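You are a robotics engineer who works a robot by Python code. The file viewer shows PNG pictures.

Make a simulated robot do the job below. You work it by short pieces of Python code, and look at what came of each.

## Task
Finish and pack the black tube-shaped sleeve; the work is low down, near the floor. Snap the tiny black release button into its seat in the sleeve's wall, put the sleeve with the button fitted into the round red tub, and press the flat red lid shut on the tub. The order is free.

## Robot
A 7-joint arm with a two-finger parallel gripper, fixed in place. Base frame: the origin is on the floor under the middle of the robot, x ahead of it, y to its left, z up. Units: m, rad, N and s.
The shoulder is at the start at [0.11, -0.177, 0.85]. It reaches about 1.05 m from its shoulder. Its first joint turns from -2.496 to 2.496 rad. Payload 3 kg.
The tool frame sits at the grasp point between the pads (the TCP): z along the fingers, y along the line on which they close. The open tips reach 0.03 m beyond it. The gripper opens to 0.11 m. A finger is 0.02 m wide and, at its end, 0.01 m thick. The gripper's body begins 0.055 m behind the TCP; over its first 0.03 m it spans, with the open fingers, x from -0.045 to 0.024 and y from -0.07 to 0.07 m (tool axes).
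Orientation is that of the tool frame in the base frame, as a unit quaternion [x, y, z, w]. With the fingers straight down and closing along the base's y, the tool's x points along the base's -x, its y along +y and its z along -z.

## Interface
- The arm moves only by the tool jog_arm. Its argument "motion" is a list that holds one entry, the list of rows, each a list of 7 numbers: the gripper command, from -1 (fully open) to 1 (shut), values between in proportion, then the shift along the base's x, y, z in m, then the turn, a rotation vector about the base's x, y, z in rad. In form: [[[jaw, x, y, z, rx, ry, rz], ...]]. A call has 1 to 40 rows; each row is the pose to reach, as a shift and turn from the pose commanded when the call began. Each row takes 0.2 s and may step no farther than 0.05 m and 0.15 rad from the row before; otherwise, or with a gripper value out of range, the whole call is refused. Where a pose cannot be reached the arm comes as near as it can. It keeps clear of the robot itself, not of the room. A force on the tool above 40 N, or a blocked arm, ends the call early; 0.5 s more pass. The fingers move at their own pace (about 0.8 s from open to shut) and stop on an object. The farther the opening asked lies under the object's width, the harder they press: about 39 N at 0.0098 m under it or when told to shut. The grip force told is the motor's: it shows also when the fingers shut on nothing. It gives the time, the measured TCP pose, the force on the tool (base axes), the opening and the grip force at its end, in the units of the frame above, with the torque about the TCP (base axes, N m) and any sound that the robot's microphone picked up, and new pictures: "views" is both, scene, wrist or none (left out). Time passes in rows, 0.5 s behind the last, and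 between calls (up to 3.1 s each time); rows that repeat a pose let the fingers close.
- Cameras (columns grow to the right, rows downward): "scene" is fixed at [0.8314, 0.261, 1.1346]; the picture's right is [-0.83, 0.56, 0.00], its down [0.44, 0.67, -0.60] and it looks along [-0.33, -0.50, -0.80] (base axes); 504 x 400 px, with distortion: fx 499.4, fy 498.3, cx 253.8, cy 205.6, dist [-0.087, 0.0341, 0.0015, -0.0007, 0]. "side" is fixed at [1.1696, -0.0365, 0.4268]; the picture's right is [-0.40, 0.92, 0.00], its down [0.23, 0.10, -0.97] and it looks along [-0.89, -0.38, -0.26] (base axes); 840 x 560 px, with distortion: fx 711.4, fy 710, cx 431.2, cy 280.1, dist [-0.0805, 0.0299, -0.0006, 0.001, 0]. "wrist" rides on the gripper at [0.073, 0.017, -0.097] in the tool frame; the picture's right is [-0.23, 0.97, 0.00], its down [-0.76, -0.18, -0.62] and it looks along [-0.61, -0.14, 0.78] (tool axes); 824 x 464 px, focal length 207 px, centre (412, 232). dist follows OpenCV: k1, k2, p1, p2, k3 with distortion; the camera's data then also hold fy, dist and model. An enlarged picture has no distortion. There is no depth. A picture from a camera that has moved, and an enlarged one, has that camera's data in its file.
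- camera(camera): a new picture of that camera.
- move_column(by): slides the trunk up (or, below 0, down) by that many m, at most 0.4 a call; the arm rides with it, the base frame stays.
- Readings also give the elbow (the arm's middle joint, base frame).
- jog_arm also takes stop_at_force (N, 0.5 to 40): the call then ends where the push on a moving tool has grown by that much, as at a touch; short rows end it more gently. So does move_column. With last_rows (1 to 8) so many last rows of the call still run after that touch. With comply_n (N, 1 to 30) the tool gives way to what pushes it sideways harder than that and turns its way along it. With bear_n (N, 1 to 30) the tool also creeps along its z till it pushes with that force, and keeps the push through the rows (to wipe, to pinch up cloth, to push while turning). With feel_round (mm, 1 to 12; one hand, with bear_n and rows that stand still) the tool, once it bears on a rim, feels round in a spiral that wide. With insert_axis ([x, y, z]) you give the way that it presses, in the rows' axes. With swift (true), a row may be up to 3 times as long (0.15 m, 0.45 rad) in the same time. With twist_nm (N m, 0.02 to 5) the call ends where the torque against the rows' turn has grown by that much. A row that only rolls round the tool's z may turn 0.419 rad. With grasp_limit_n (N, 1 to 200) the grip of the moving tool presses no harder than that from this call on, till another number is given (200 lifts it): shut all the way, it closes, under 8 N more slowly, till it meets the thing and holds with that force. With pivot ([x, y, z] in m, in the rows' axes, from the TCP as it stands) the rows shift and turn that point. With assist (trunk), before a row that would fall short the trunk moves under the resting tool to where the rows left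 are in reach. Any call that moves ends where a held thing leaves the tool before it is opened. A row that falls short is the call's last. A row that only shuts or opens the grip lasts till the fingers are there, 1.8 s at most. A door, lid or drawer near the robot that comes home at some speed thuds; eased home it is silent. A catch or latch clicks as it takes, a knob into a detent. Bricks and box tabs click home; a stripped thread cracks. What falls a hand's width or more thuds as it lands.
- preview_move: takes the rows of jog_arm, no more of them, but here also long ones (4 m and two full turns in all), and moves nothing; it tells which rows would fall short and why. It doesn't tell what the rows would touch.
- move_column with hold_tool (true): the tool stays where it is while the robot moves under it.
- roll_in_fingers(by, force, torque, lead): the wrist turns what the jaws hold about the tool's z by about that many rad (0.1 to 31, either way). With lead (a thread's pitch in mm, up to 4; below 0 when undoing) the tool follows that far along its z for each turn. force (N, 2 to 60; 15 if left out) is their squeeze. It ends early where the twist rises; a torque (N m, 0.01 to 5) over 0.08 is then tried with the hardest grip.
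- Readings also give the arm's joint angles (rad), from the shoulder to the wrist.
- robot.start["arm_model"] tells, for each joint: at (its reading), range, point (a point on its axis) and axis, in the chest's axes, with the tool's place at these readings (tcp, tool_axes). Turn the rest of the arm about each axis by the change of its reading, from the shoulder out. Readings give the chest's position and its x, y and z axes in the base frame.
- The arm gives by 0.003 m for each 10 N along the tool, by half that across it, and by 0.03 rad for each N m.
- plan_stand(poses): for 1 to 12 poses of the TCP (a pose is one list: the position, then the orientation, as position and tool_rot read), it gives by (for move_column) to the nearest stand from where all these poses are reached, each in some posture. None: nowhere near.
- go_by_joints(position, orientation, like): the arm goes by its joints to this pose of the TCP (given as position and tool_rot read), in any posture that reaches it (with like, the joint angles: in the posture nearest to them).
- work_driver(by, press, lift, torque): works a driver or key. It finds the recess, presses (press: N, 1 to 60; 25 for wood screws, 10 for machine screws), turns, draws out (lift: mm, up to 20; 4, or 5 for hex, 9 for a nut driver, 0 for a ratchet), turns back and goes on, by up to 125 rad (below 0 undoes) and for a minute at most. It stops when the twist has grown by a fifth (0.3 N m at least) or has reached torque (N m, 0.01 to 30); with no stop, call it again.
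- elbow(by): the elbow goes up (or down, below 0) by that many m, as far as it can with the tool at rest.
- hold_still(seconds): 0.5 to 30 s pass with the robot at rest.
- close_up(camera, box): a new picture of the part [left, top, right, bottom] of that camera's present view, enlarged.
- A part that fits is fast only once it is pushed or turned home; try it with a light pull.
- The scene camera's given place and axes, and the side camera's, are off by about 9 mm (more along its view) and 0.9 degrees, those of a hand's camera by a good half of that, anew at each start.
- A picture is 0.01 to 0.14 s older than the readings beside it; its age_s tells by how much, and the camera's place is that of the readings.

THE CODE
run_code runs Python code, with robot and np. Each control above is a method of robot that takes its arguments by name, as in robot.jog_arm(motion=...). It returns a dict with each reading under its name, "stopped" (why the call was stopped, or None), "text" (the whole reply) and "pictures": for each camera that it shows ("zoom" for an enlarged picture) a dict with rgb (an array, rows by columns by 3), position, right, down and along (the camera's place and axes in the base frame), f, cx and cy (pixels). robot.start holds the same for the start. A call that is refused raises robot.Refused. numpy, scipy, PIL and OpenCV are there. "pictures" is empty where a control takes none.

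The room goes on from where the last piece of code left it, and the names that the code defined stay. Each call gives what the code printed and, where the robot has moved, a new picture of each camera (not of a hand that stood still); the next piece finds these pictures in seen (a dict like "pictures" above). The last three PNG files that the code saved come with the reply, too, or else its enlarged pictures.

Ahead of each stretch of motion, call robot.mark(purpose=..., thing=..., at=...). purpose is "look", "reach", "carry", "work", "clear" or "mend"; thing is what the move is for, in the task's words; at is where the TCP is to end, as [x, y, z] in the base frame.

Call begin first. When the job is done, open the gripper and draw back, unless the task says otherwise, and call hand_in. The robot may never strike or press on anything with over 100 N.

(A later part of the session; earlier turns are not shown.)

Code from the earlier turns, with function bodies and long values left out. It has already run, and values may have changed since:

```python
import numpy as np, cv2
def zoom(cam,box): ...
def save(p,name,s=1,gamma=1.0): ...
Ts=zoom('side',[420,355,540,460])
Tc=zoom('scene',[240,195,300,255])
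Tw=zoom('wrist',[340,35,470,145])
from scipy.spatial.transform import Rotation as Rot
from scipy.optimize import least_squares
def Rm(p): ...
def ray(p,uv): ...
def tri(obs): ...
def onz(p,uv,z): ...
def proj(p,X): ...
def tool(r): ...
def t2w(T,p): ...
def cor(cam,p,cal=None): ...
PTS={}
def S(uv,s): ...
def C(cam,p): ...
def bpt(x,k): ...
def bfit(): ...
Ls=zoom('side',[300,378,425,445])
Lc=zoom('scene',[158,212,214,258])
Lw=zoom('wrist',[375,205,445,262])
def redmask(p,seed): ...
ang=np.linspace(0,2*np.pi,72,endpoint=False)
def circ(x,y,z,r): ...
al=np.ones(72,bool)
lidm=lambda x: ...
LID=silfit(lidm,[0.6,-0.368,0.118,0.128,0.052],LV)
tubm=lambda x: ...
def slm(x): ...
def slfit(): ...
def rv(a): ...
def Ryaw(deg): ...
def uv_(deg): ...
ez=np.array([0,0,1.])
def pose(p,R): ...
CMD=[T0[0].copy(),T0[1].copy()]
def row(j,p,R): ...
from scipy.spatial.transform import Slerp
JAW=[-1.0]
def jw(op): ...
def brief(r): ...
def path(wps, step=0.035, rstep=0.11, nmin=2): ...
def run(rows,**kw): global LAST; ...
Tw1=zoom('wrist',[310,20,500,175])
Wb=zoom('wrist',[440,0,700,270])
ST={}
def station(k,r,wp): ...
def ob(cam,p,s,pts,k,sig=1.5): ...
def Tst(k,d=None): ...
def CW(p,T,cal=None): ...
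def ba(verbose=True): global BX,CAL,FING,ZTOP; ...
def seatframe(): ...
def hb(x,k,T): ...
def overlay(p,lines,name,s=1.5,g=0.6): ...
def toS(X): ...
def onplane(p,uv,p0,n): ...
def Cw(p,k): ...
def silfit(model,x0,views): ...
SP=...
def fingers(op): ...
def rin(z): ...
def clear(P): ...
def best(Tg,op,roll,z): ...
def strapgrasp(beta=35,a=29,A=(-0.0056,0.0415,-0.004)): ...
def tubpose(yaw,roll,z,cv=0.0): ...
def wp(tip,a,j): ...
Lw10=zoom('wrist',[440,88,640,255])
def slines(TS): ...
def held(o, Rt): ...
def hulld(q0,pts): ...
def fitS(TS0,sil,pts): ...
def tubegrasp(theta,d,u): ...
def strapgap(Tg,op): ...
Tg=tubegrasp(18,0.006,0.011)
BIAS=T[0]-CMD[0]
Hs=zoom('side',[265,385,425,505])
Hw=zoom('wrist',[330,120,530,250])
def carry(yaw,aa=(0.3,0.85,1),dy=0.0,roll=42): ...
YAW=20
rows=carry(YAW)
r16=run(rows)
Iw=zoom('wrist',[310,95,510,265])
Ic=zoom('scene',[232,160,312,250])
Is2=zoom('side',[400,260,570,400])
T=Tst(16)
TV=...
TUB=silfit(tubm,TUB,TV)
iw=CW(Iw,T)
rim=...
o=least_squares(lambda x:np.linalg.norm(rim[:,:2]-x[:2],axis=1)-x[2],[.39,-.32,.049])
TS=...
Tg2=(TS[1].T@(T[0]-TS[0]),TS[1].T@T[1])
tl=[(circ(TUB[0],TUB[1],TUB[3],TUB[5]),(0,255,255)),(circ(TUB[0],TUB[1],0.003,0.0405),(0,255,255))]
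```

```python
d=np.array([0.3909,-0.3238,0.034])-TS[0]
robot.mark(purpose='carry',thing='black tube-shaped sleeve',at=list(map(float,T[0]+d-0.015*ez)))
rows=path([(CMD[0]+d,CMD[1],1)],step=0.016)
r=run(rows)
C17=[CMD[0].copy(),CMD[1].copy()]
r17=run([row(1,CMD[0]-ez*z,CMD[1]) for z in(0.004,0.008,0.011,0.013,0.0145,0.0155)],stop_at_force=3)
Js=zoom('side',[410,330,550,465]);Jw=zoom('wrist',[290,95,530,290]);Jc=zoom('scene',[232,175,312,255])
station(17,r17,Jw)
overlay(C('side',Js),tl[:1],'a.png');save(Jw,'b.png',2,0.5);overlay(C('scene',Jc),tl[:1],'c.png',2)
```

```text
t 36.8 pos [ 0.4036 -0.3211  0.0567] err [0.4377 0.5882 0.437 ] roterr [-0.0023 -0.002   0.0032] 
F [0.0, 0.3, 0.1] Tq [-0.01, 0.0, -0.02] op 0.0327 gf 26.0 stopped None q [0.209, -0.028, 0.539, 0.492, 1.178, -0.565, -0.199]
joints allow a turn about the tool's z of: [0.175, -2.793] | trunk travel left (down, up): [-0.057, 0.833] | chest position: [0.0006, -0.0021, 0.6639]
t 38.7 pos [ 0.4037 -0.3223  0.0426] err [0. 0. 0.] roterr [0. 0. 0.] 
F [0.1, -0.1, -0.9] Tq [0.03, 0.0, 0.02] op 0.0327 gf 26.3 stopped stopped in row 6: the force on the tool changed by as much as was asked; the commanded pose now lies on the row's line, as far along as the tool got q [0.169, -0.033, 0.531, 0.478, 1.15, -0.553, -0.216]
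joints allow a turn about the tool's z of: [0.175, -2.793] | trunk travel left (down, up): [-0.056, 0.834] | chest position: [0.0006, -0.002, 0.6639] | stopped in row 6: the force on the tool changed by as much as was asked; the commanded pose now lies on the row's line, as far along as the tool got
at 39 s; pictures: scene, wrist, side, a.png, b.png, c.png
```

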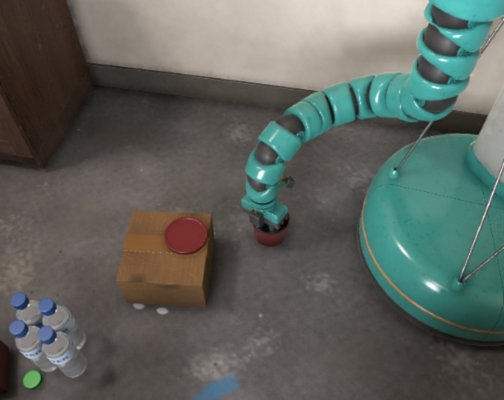

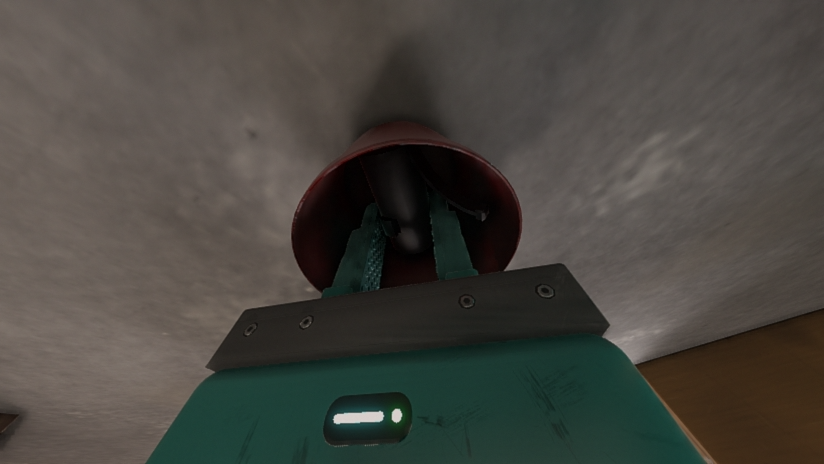

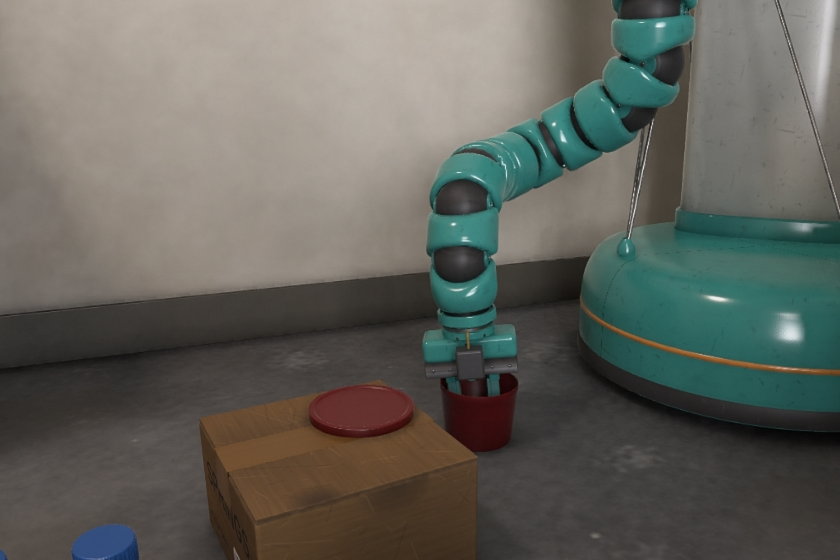

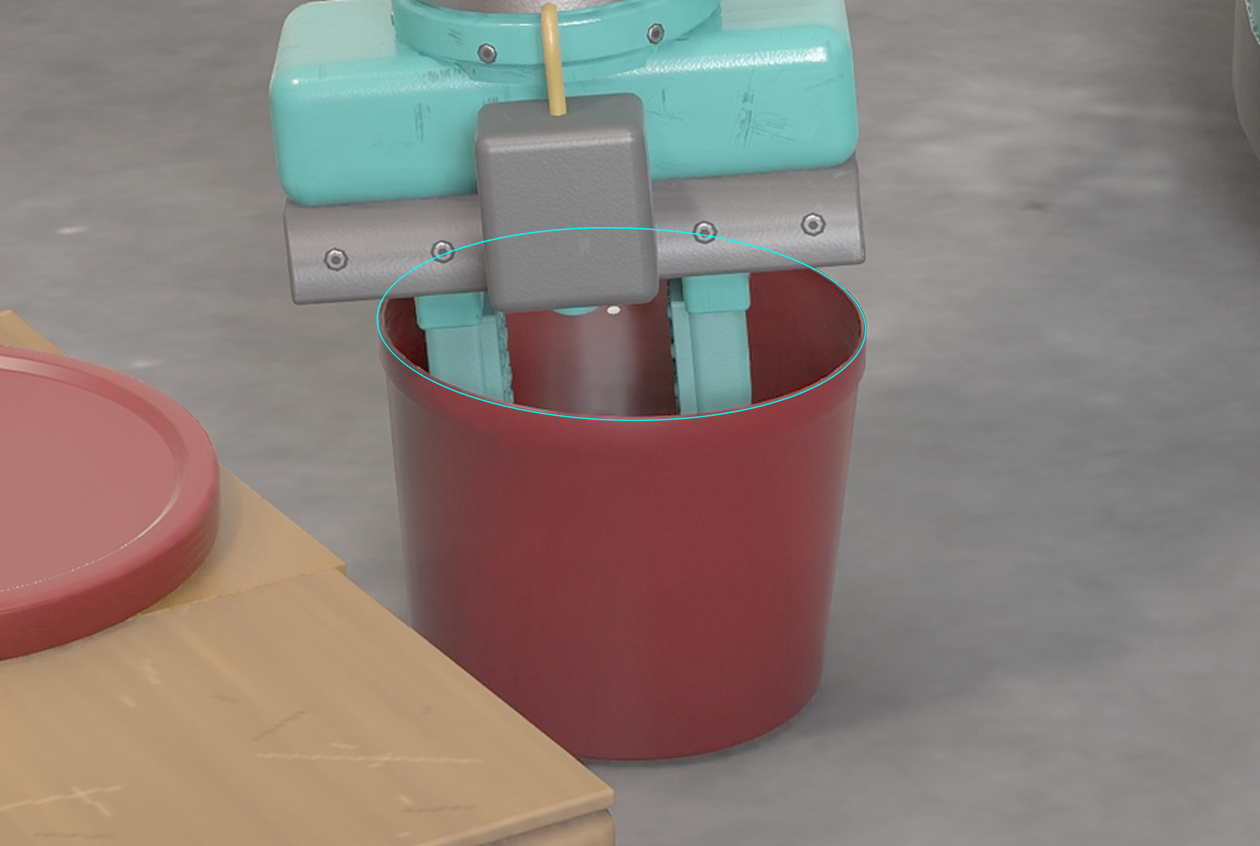

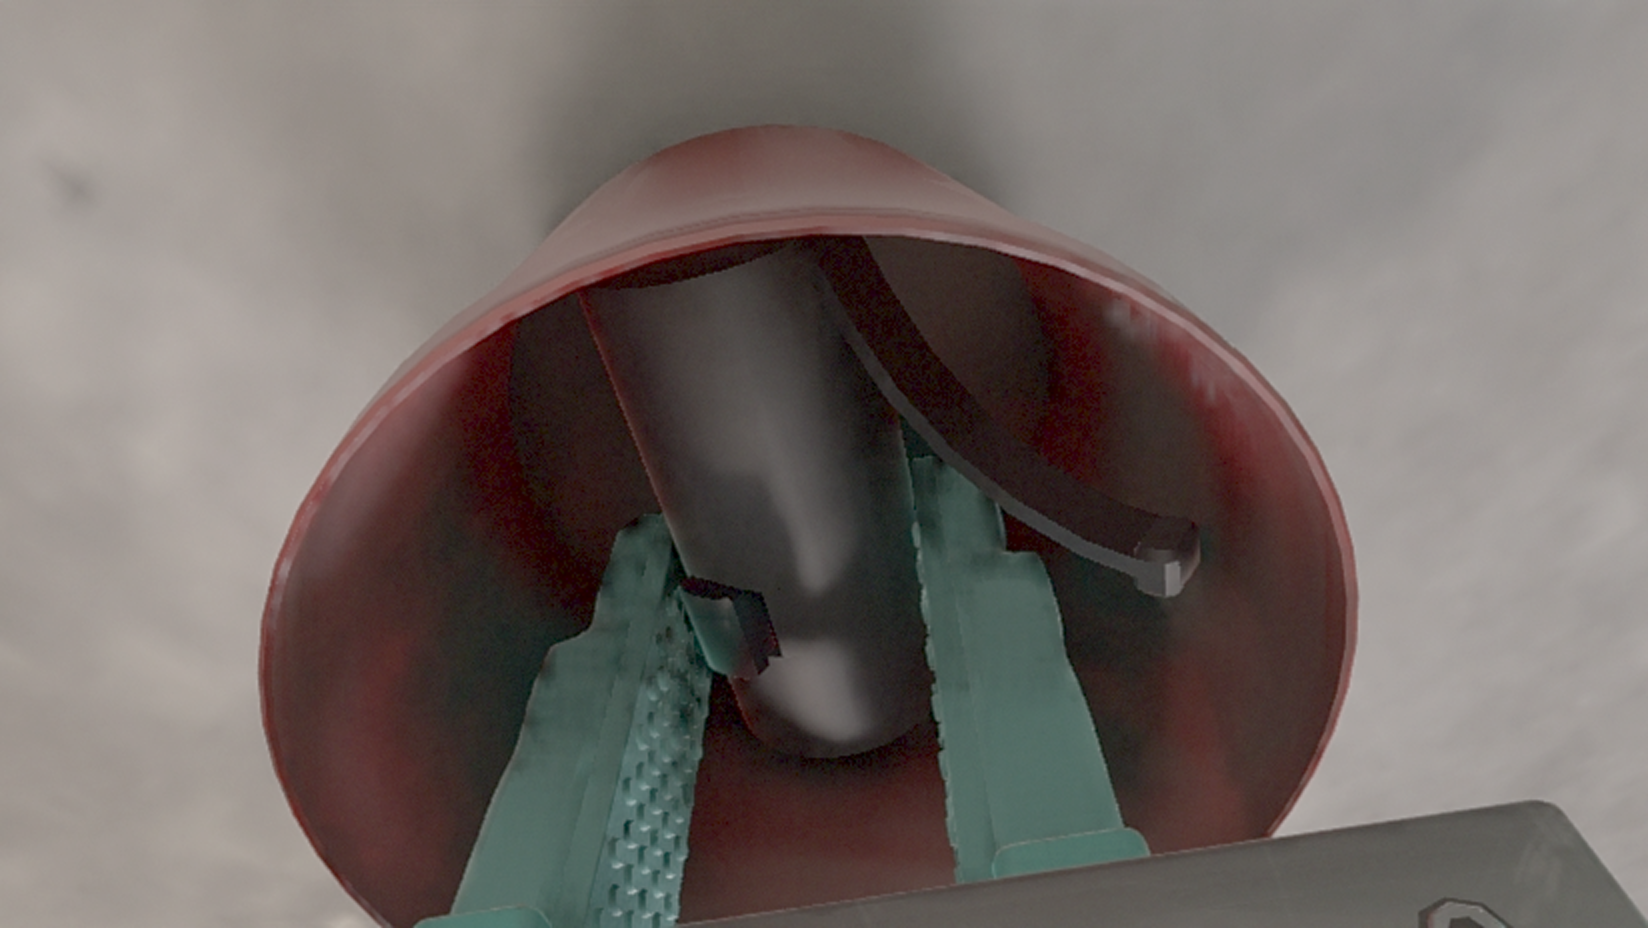

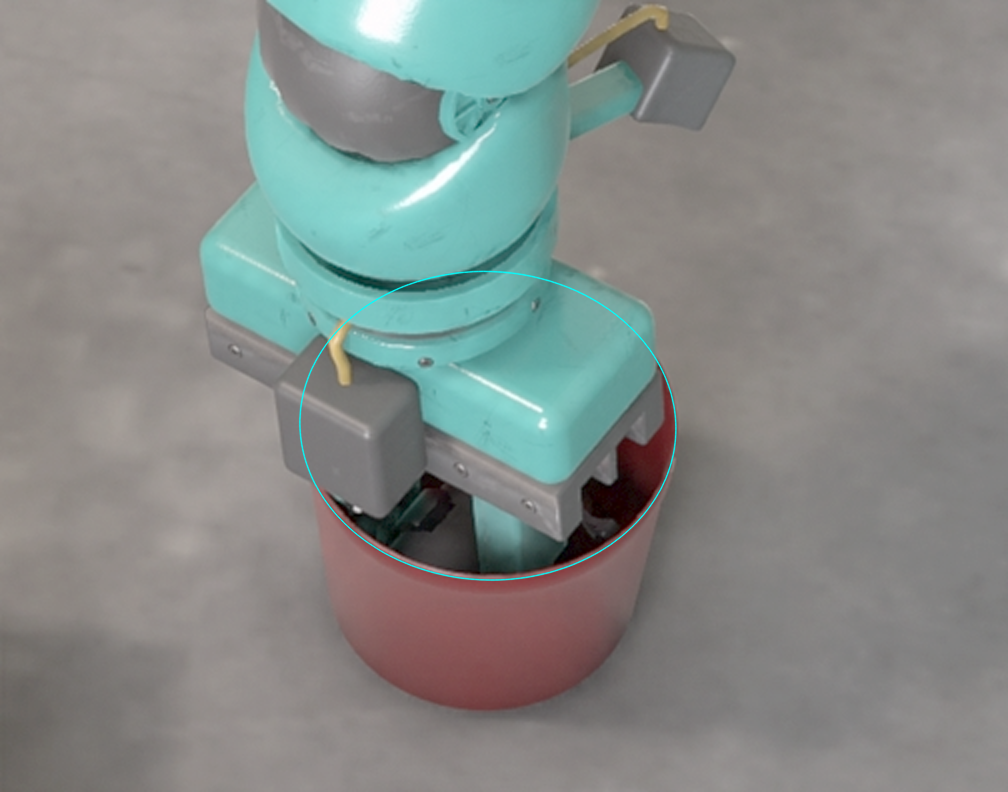

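```python
LV=[(C('side',Ls),(400,250),al),(C('scene',Lc),(250,200),al),(Cw(Lw,0),(412,232),al),(Cw(Lw10,10),(412,232),al),(Cw(Wb,2),(360,260),al)]
LID=silfit(lidm,LID,LV)
L2=[(C('side',zoom('side',[300,378,425,445])),(400,250),al),(C('scene',zoom('scene',[158,212,214,258])),(250,200),al)]
silfit(lidm,LID,L2)
CMD[0]=np.r_[C17[0][:2],0.0422];CMD[1]=C17[1].copy();BIAS=np.array([0,-0.0002,0.0005])
j=jw(0.038);up=(ez-CMD[1][:,2])/2
top=CMD[0]+up*0.085
robot.mark(purpose='clear',thing='black tube-shaped sleeve',at=list(map(float,top)))
JAW[0]=j
rows=[row(j,CMD[0],CMD[1])]+path([(top,CMD[1],j)],step=0.02)
r18=run(rows)
Kw=zoom('wrist',[310,90,500,250]);station(18,r18,Kw)
Rl=Ryaw(20);goal=np.array([LID[0],LID[1],0.169])-BIAS
rows=path([(CMD[0]+[0.02,-0.003,0.035],Rl,jw(0.06)),(np.array([0.50,-0.345,0.188]),Rl,-1),(goal+[-0.015,0.003,0.014],Rl,-1),(goal,Rl,-1)],step=0.032)
pv=robot.preview_move(motion=[rows])['text'];print(pv)
save(Kw,'a.png',2,0.5)
```

```text
[ 0.6083 -0.3681  0.1197  0.1285  0.0521] rms 0.886600387165032 4.843860270417135
[ 0.6083 -0.368   0.1197  0.1287  0.052 ] rms 0.7386299139584565 2.6357985384160396
t 41.0 pos [ 0.4039 -0.3267  0.1288] err [-0.7168 -1.0156  1.8133] roterr [-0.0001 -0.0034 -0.0012] 
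F [1.2, 0.3, -0.3] Tq [0.03, -0.01, -0.01] op 0.0377 gf 0.1 stopped None q [0.44, 0.017, 0.532, 0.56, 1.293, -0.644, -0.14]
joints allow a turn about the tool's z of: [3.142, -2.793] | trunk travel left (down, up): [-0.056, 0.834] | chest position: [0.0006, -0.002, 0.6639]
every row is in reach
at 41 s; pictures: scene, wrist, side, a.png
```

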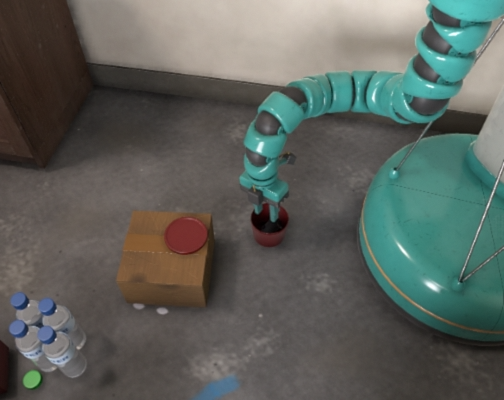

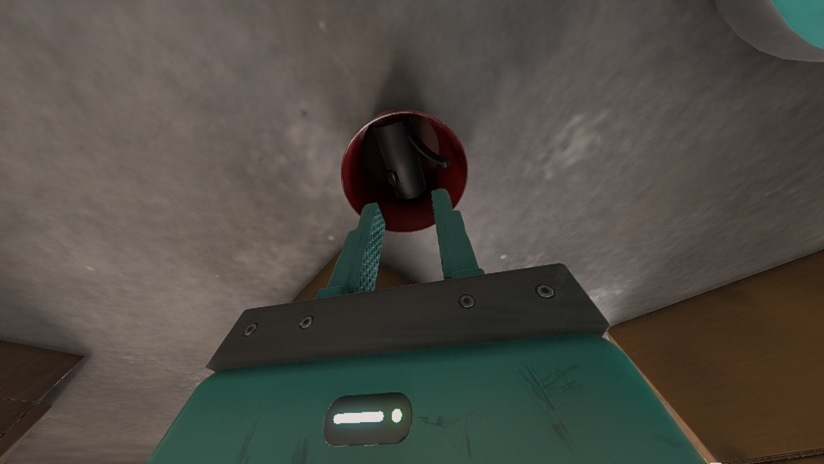

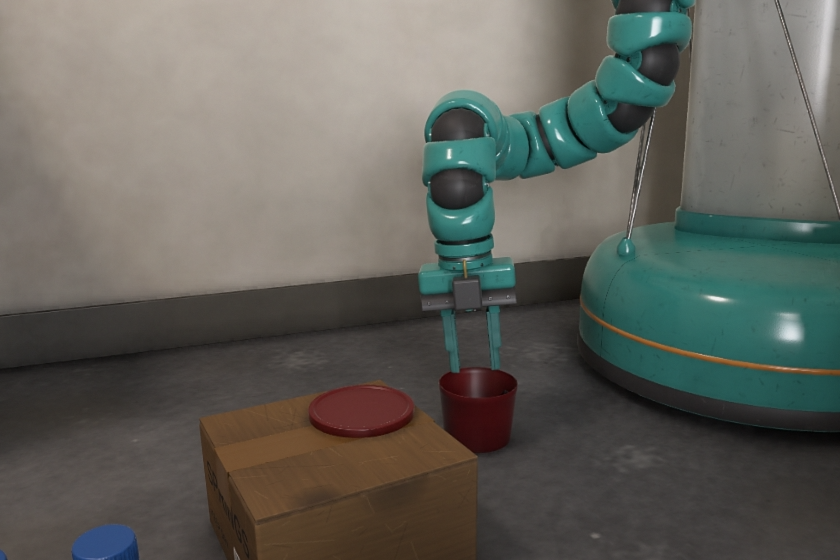

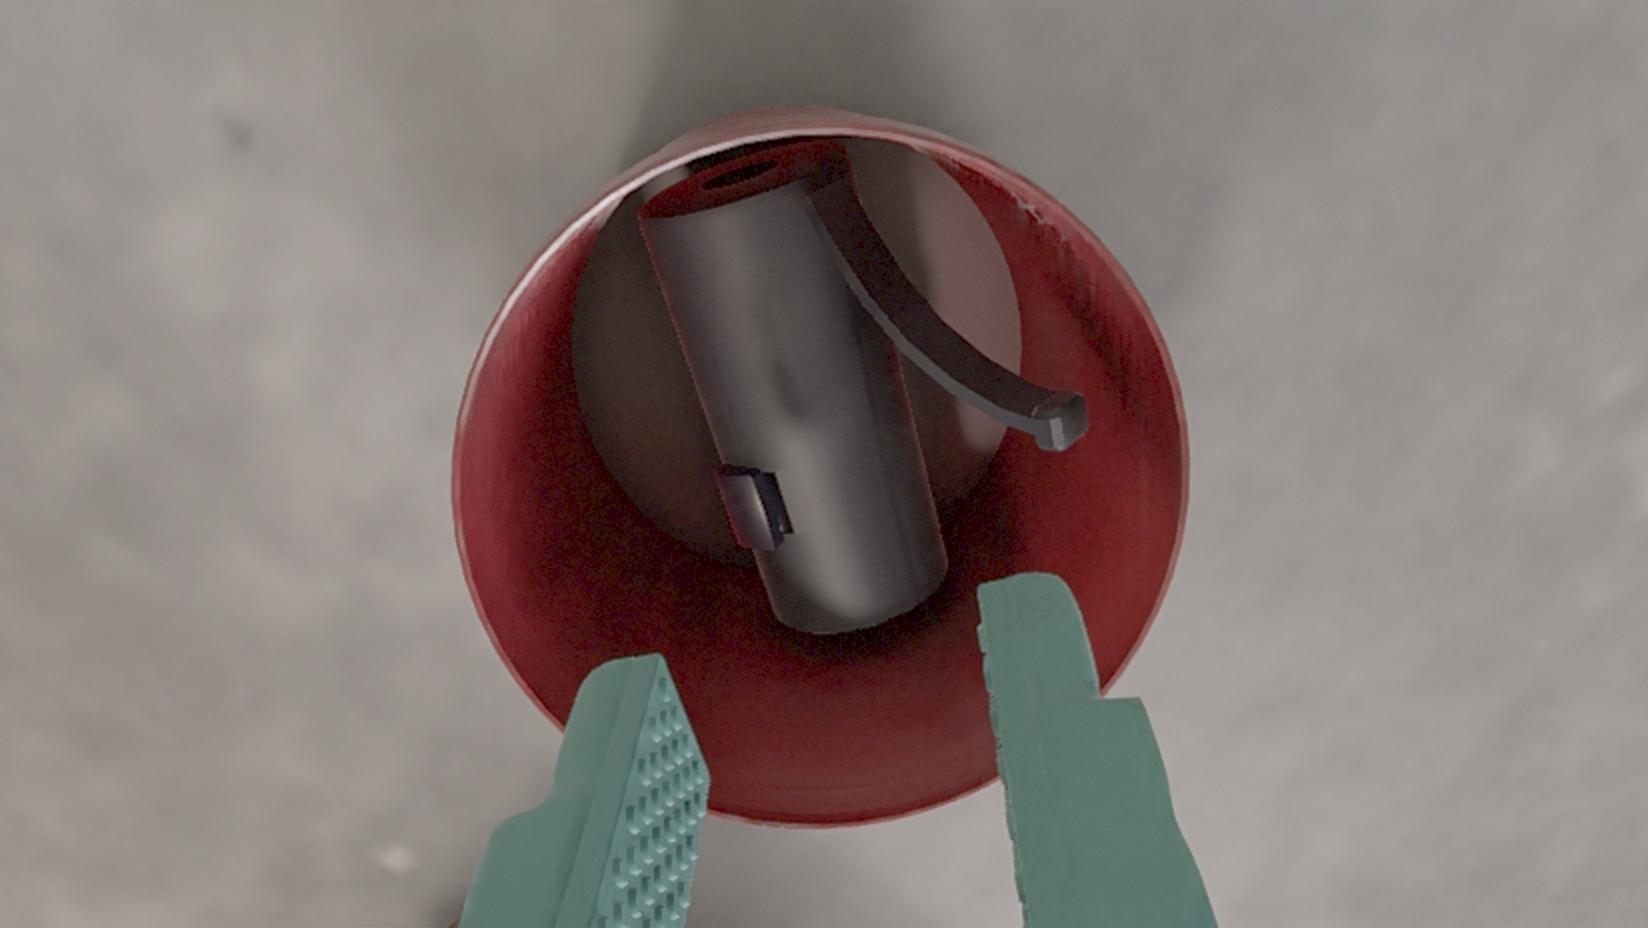

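```python
robot.mark(purpose='reach',thing='flat red lid',at=list(map(float,goal)))
r19=run(rows)
Ms=zoom('side',[265,300,455,450]);Mw=zoom('wrist',[270,60,640,290]);Mc=zoom('scene',[125,170,235,265])
station(19,r19,Mw)
Ts2=zoom('side',[420,355,540,460]); Tc2=zoom('scene',[240,195,300,255])
save(Ms,'a.png',1.5,0.7);save(Mw,'b.png',2,0.7);save(Tc2,'c.png',1,0.7)
```

```text
t 43.4 pos [ 0.6088 -0.3674  0.1698] err [0.4599 0.5453 1.3   ] roterr [ 0.0056  0.003  -0.0013] 
F [0.4, -0.1, 0.7] Tq [0.03, 0.01, -0.01] op 0.1094 gf 0.0 stopped None q [-0.15, 0.176, 0.501, 0.326, 0.902, -0.648, -0.435]
joints allow a turn about the tool's z of: [3.491, -2.443] | trunk travel left (down, up): [-0.056, 0.834] | chest position: [0.0007, -0.001, 0.6653]
at 43 s; pictures: scene, wrist, side, a.png, b.png, c.png
```

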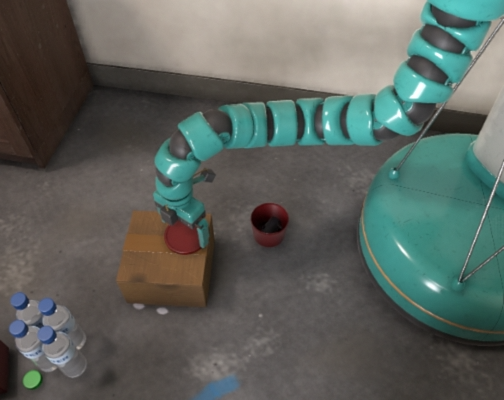

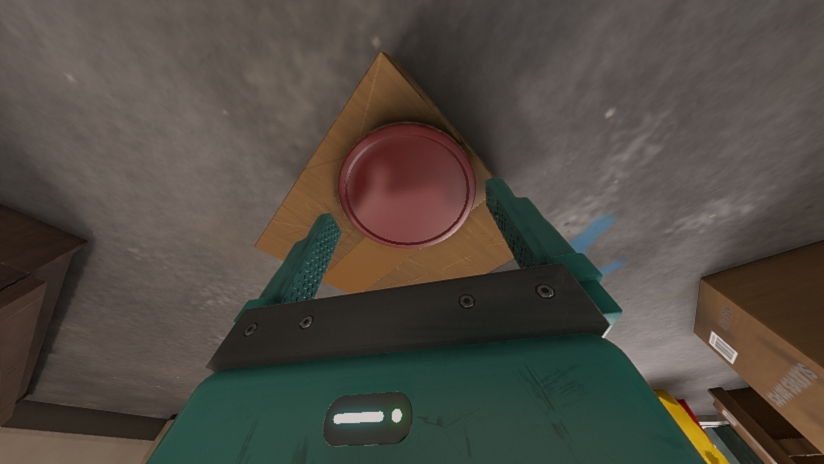

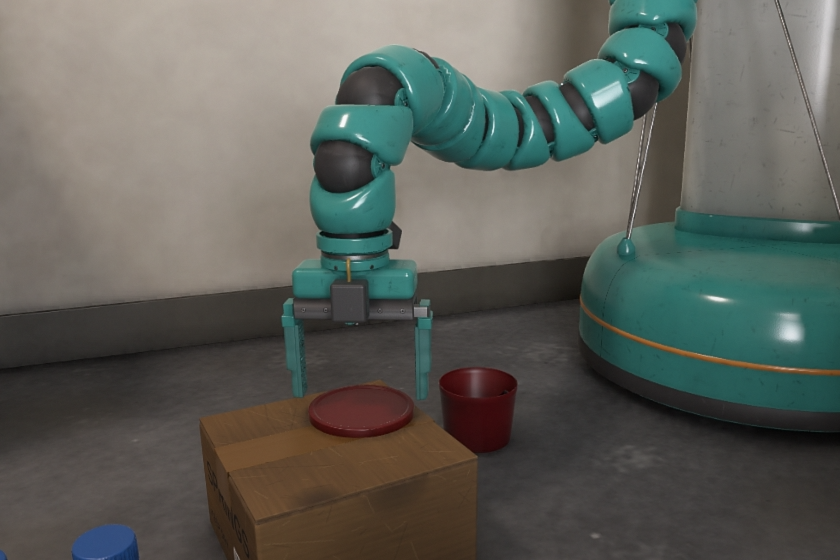

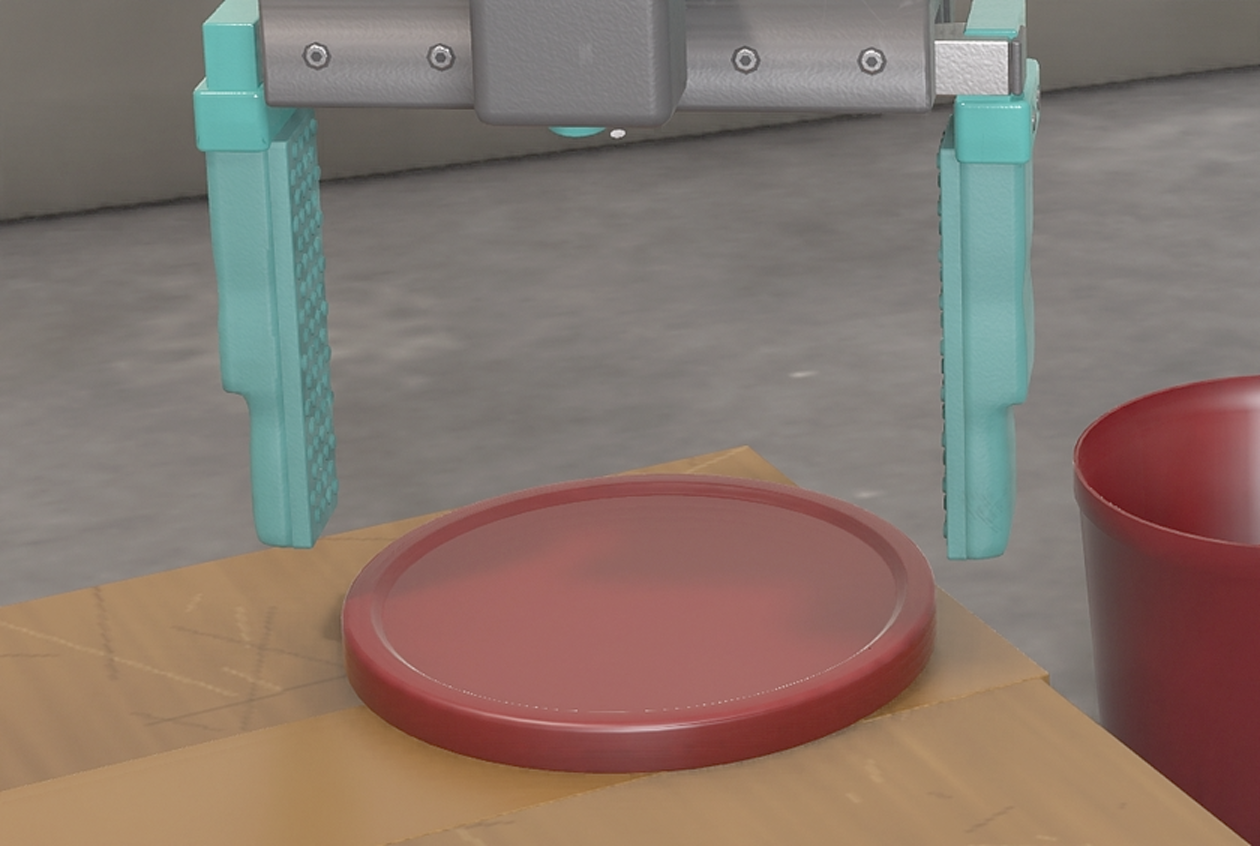

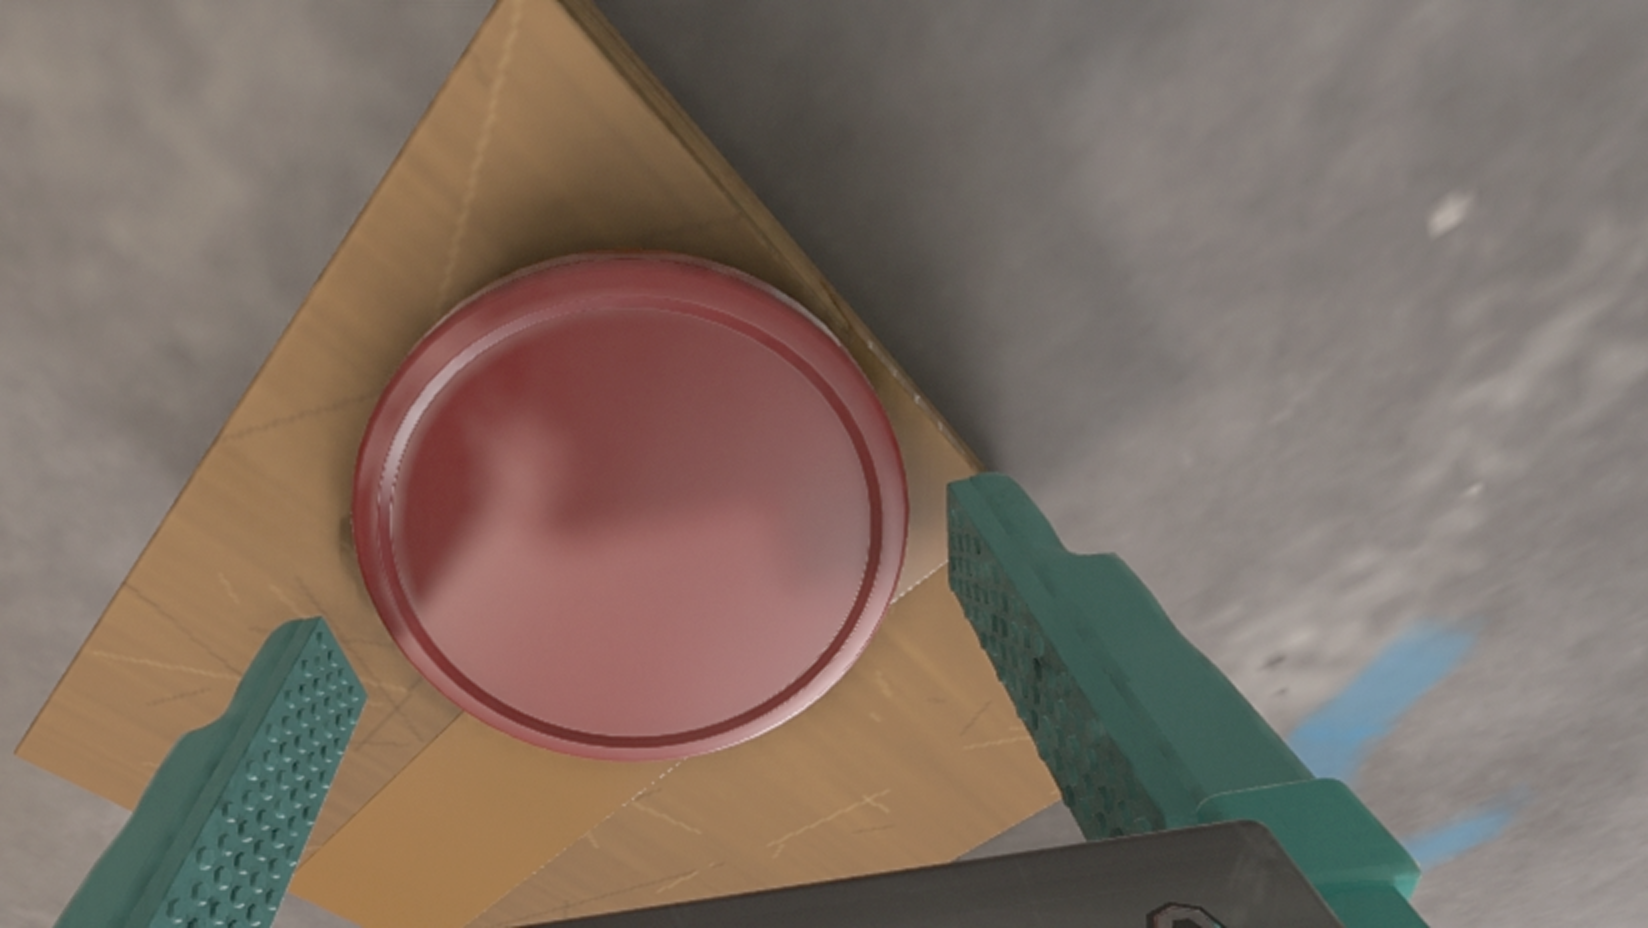

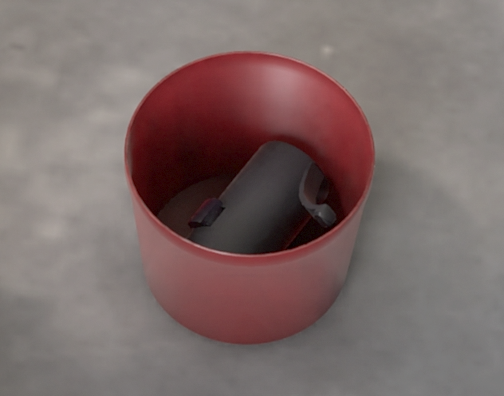

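```python
ob('side',Ms,1.5,{'Tb1':(316,56),'Tb3':(745,60),'Tb4':(871,61),'tip--':(312,549),'tip-+':(947,558)},19,0.8)
ob('wrist',Mw,2,dict(bFL=(14,753),tFL=(285,889)),19,1)
ba(False);T=Tst(19);BIAS=T[0]-CMD[0];print(BIAS,Rot.from_matrix(T[1]@CMD[1].T).as_rotvec())
lw=silfit(lambda x:lidm(np.r_[x,LID[2:]]),LID[:2],[(CW(Mw,T),(315,250),al)])
tb=silfit(lambda x:tubm(np.r_[x,TUB[2:]]),TUB[:2],[(C('side',Ts2),(400,350),~((ang>1.55)&(ang<3.1))),(C('scene',Tc2),(250,290),al)])
goal=np.r_[(lw+LID[:2])/2,0.1512]-BIAS
assert np.linalg.norm(goal[:2]-CMD[0][:2])<0.003
robot.mark(purpose='reach',thing='flat red lid',at=list(map(float,goal+BIAS)))
rows=path([(np.r_[goal[:2],goal[2]+0.012],CMD[1],-1),(goal,CMD[1],-1)],step=0.009)
rows.append([1.0]+rows[-1][1:])
r20=run(rows,grasp_limit_n=25)
Ms=zoom('side',[265,300,455,450]);Mw=zoom('wrist',[270,60,640,290])
station(20,r20,Mw)
save(Ms,'a.png',1.5,0.7);save(Mw,'b.png',2,0.7)
```

```text
[ 0.0006 -0.0002  0.0014] [ 0.0044  0.0023 -0.0006]
[ 0.6081 -0.3683] rms 1.3929754321219756 6.13789652692742
[ 0.3935 -0.3239] rms 0.4520712393898134 1.8002435732960294
t 45.3 pos [ 0.607  -0.3677  0.1504] err [-0.6301  0.38    0.6191] roterr [ 0.0003 -0.002   0.0026] 
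F [-0.1, -0.5, 0.0] Tq [0.0, -0.01, -0.01] op 0.1053 gf 23.5 stopped None q [-0.162, 0.168, 0.494, 0.318, 0.88, -0.63, -0.447]
joints allow a turn about the tool's z of: [3.491, -2.443] | trunk travel left (down, up): [-0.056, 0.834] | chest position: [0.0006, -0.001, 0.6653]
at 45 s; pictures: scene, wrist, side, a.png, b.png
```

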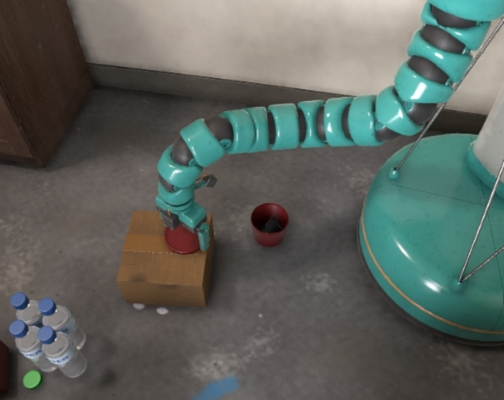

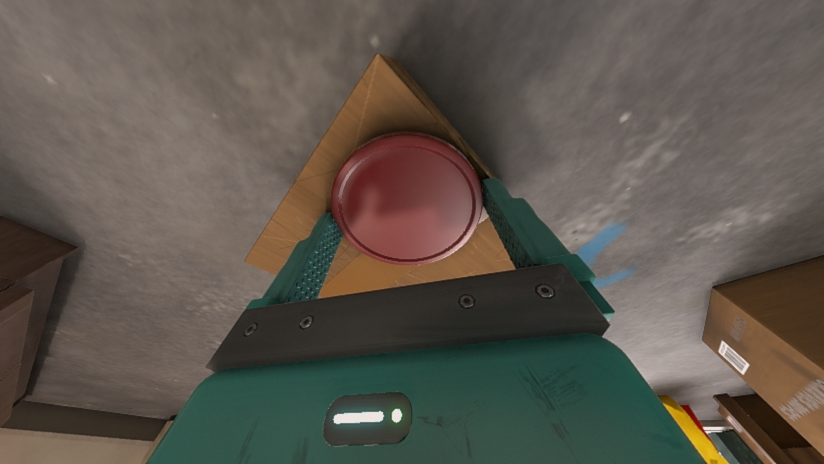

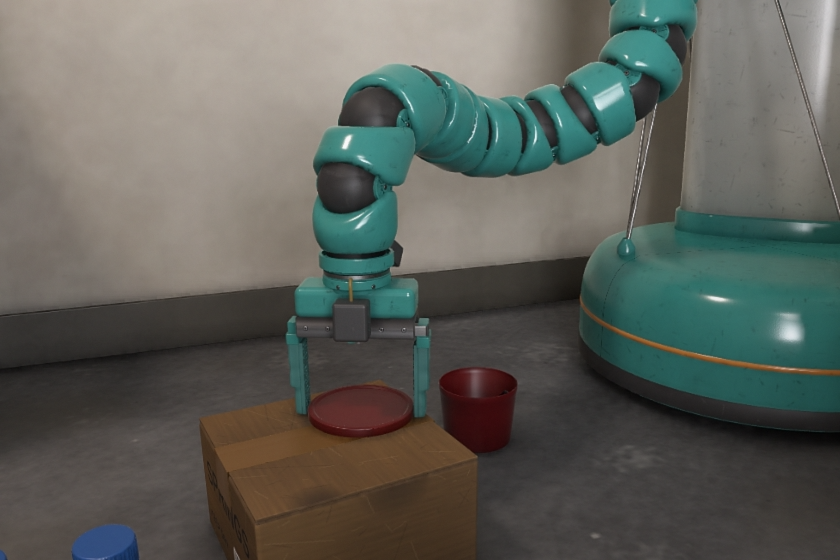

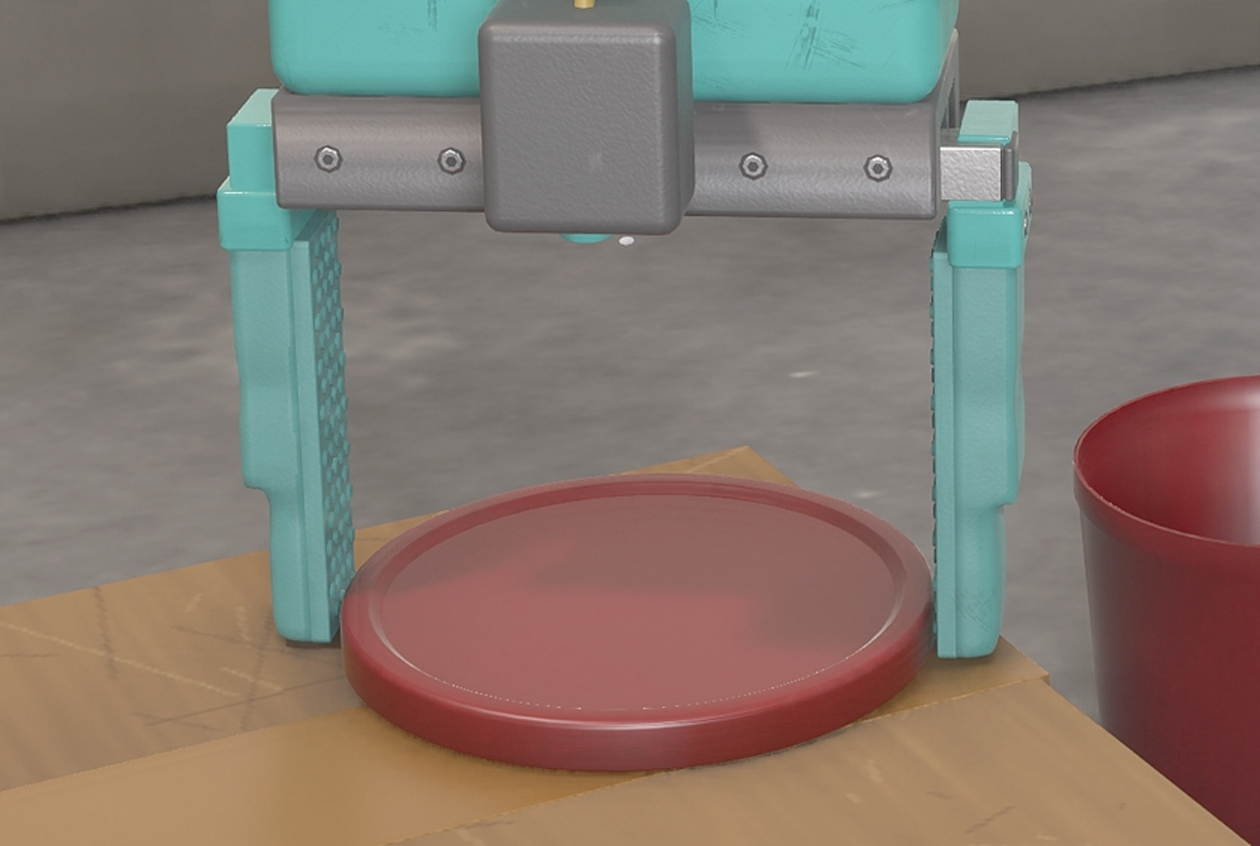

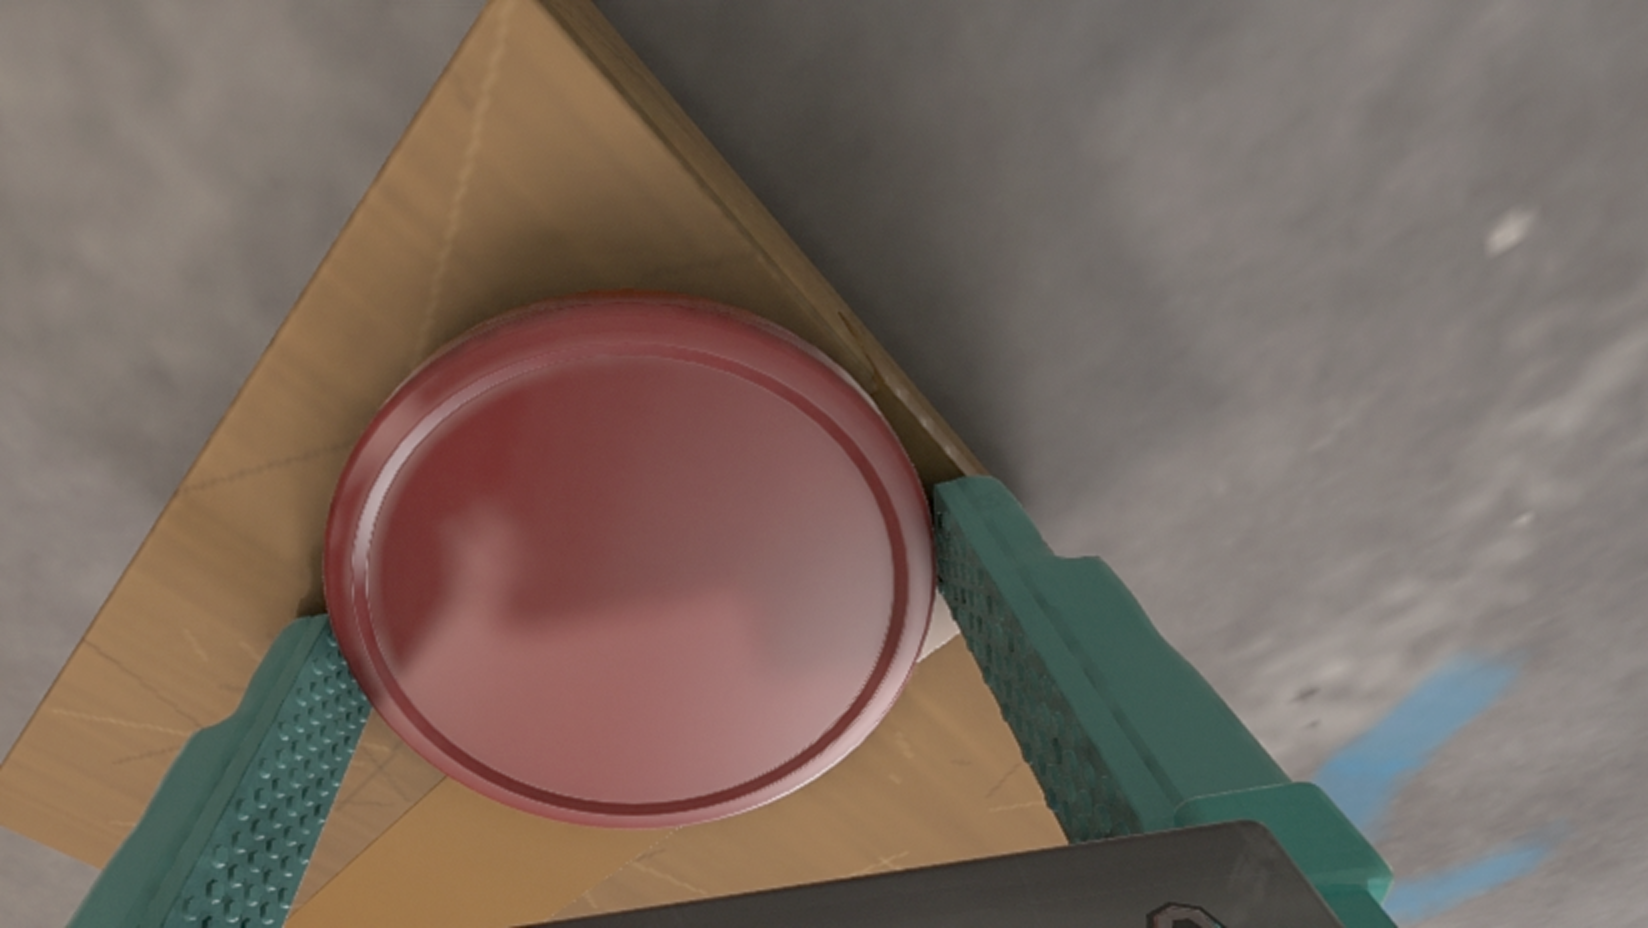

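```python
goal=np.r_[tb,0.118]-np.array([0,-0.0007,0.001])
rows=path([(CMD[0]+[-0.004,0.001,0.018],CMD[1],1),([0.57,-0.36,0.177],CMD[1],1),([0.45,-0.335,0.168],CMD[1],1),(goal+[0.012,-0.002,0.025],CMD[1],1),(goal,CMD[1],1)],step=0.024)
pv=robot.preview_move(motion=[rows+[row(1,goal-0.03*ez,CMD[1])]])['text'];print(pv)
if pv.startswith('every'):
    robot.mark(purpose='carry',thing='flat red lid',at=list(map(float,goal)))
    r21=run(rows)
    Ns=zoom('side',[395,295,565,460]);Nw=zoom('wrist',[240,80,560,280]);Nc=zoom('scene',[225,165,315,255]);Ns2=zoom('side',[415,345,545,425])
    station(21,r21,Nw)
    save(Ns,'a.png',1.5,0.7);save(Nw,'b.png',2,0.7);save(Nc,'c.png',2,0.7)
```

```text
every row is in reach
t 48.3 pos [ 0.3929 -0.3232  0.1182] err [-0.5945 -0.0159  1.2   ] roterr [-0.     -0.      0.0026] 
F [0.5, 0.0, -0.5] Tq [-0.01, -0.01, -0.01] op 0.1053 gf 23.4 stopped None q [0.457, -0.009, 0.552, 0.59, 1.21, -0.625, -0.08]
joints allow a turn about the tool's z of: [0.0, -2.967] | trunk travel left (down, up): [-0.056, 0.834] | chest position: [0.0008, -0.0009, 0.6635]
at 48 s; pictures: scene, wrist, side, a.png, b.png, c.png
```

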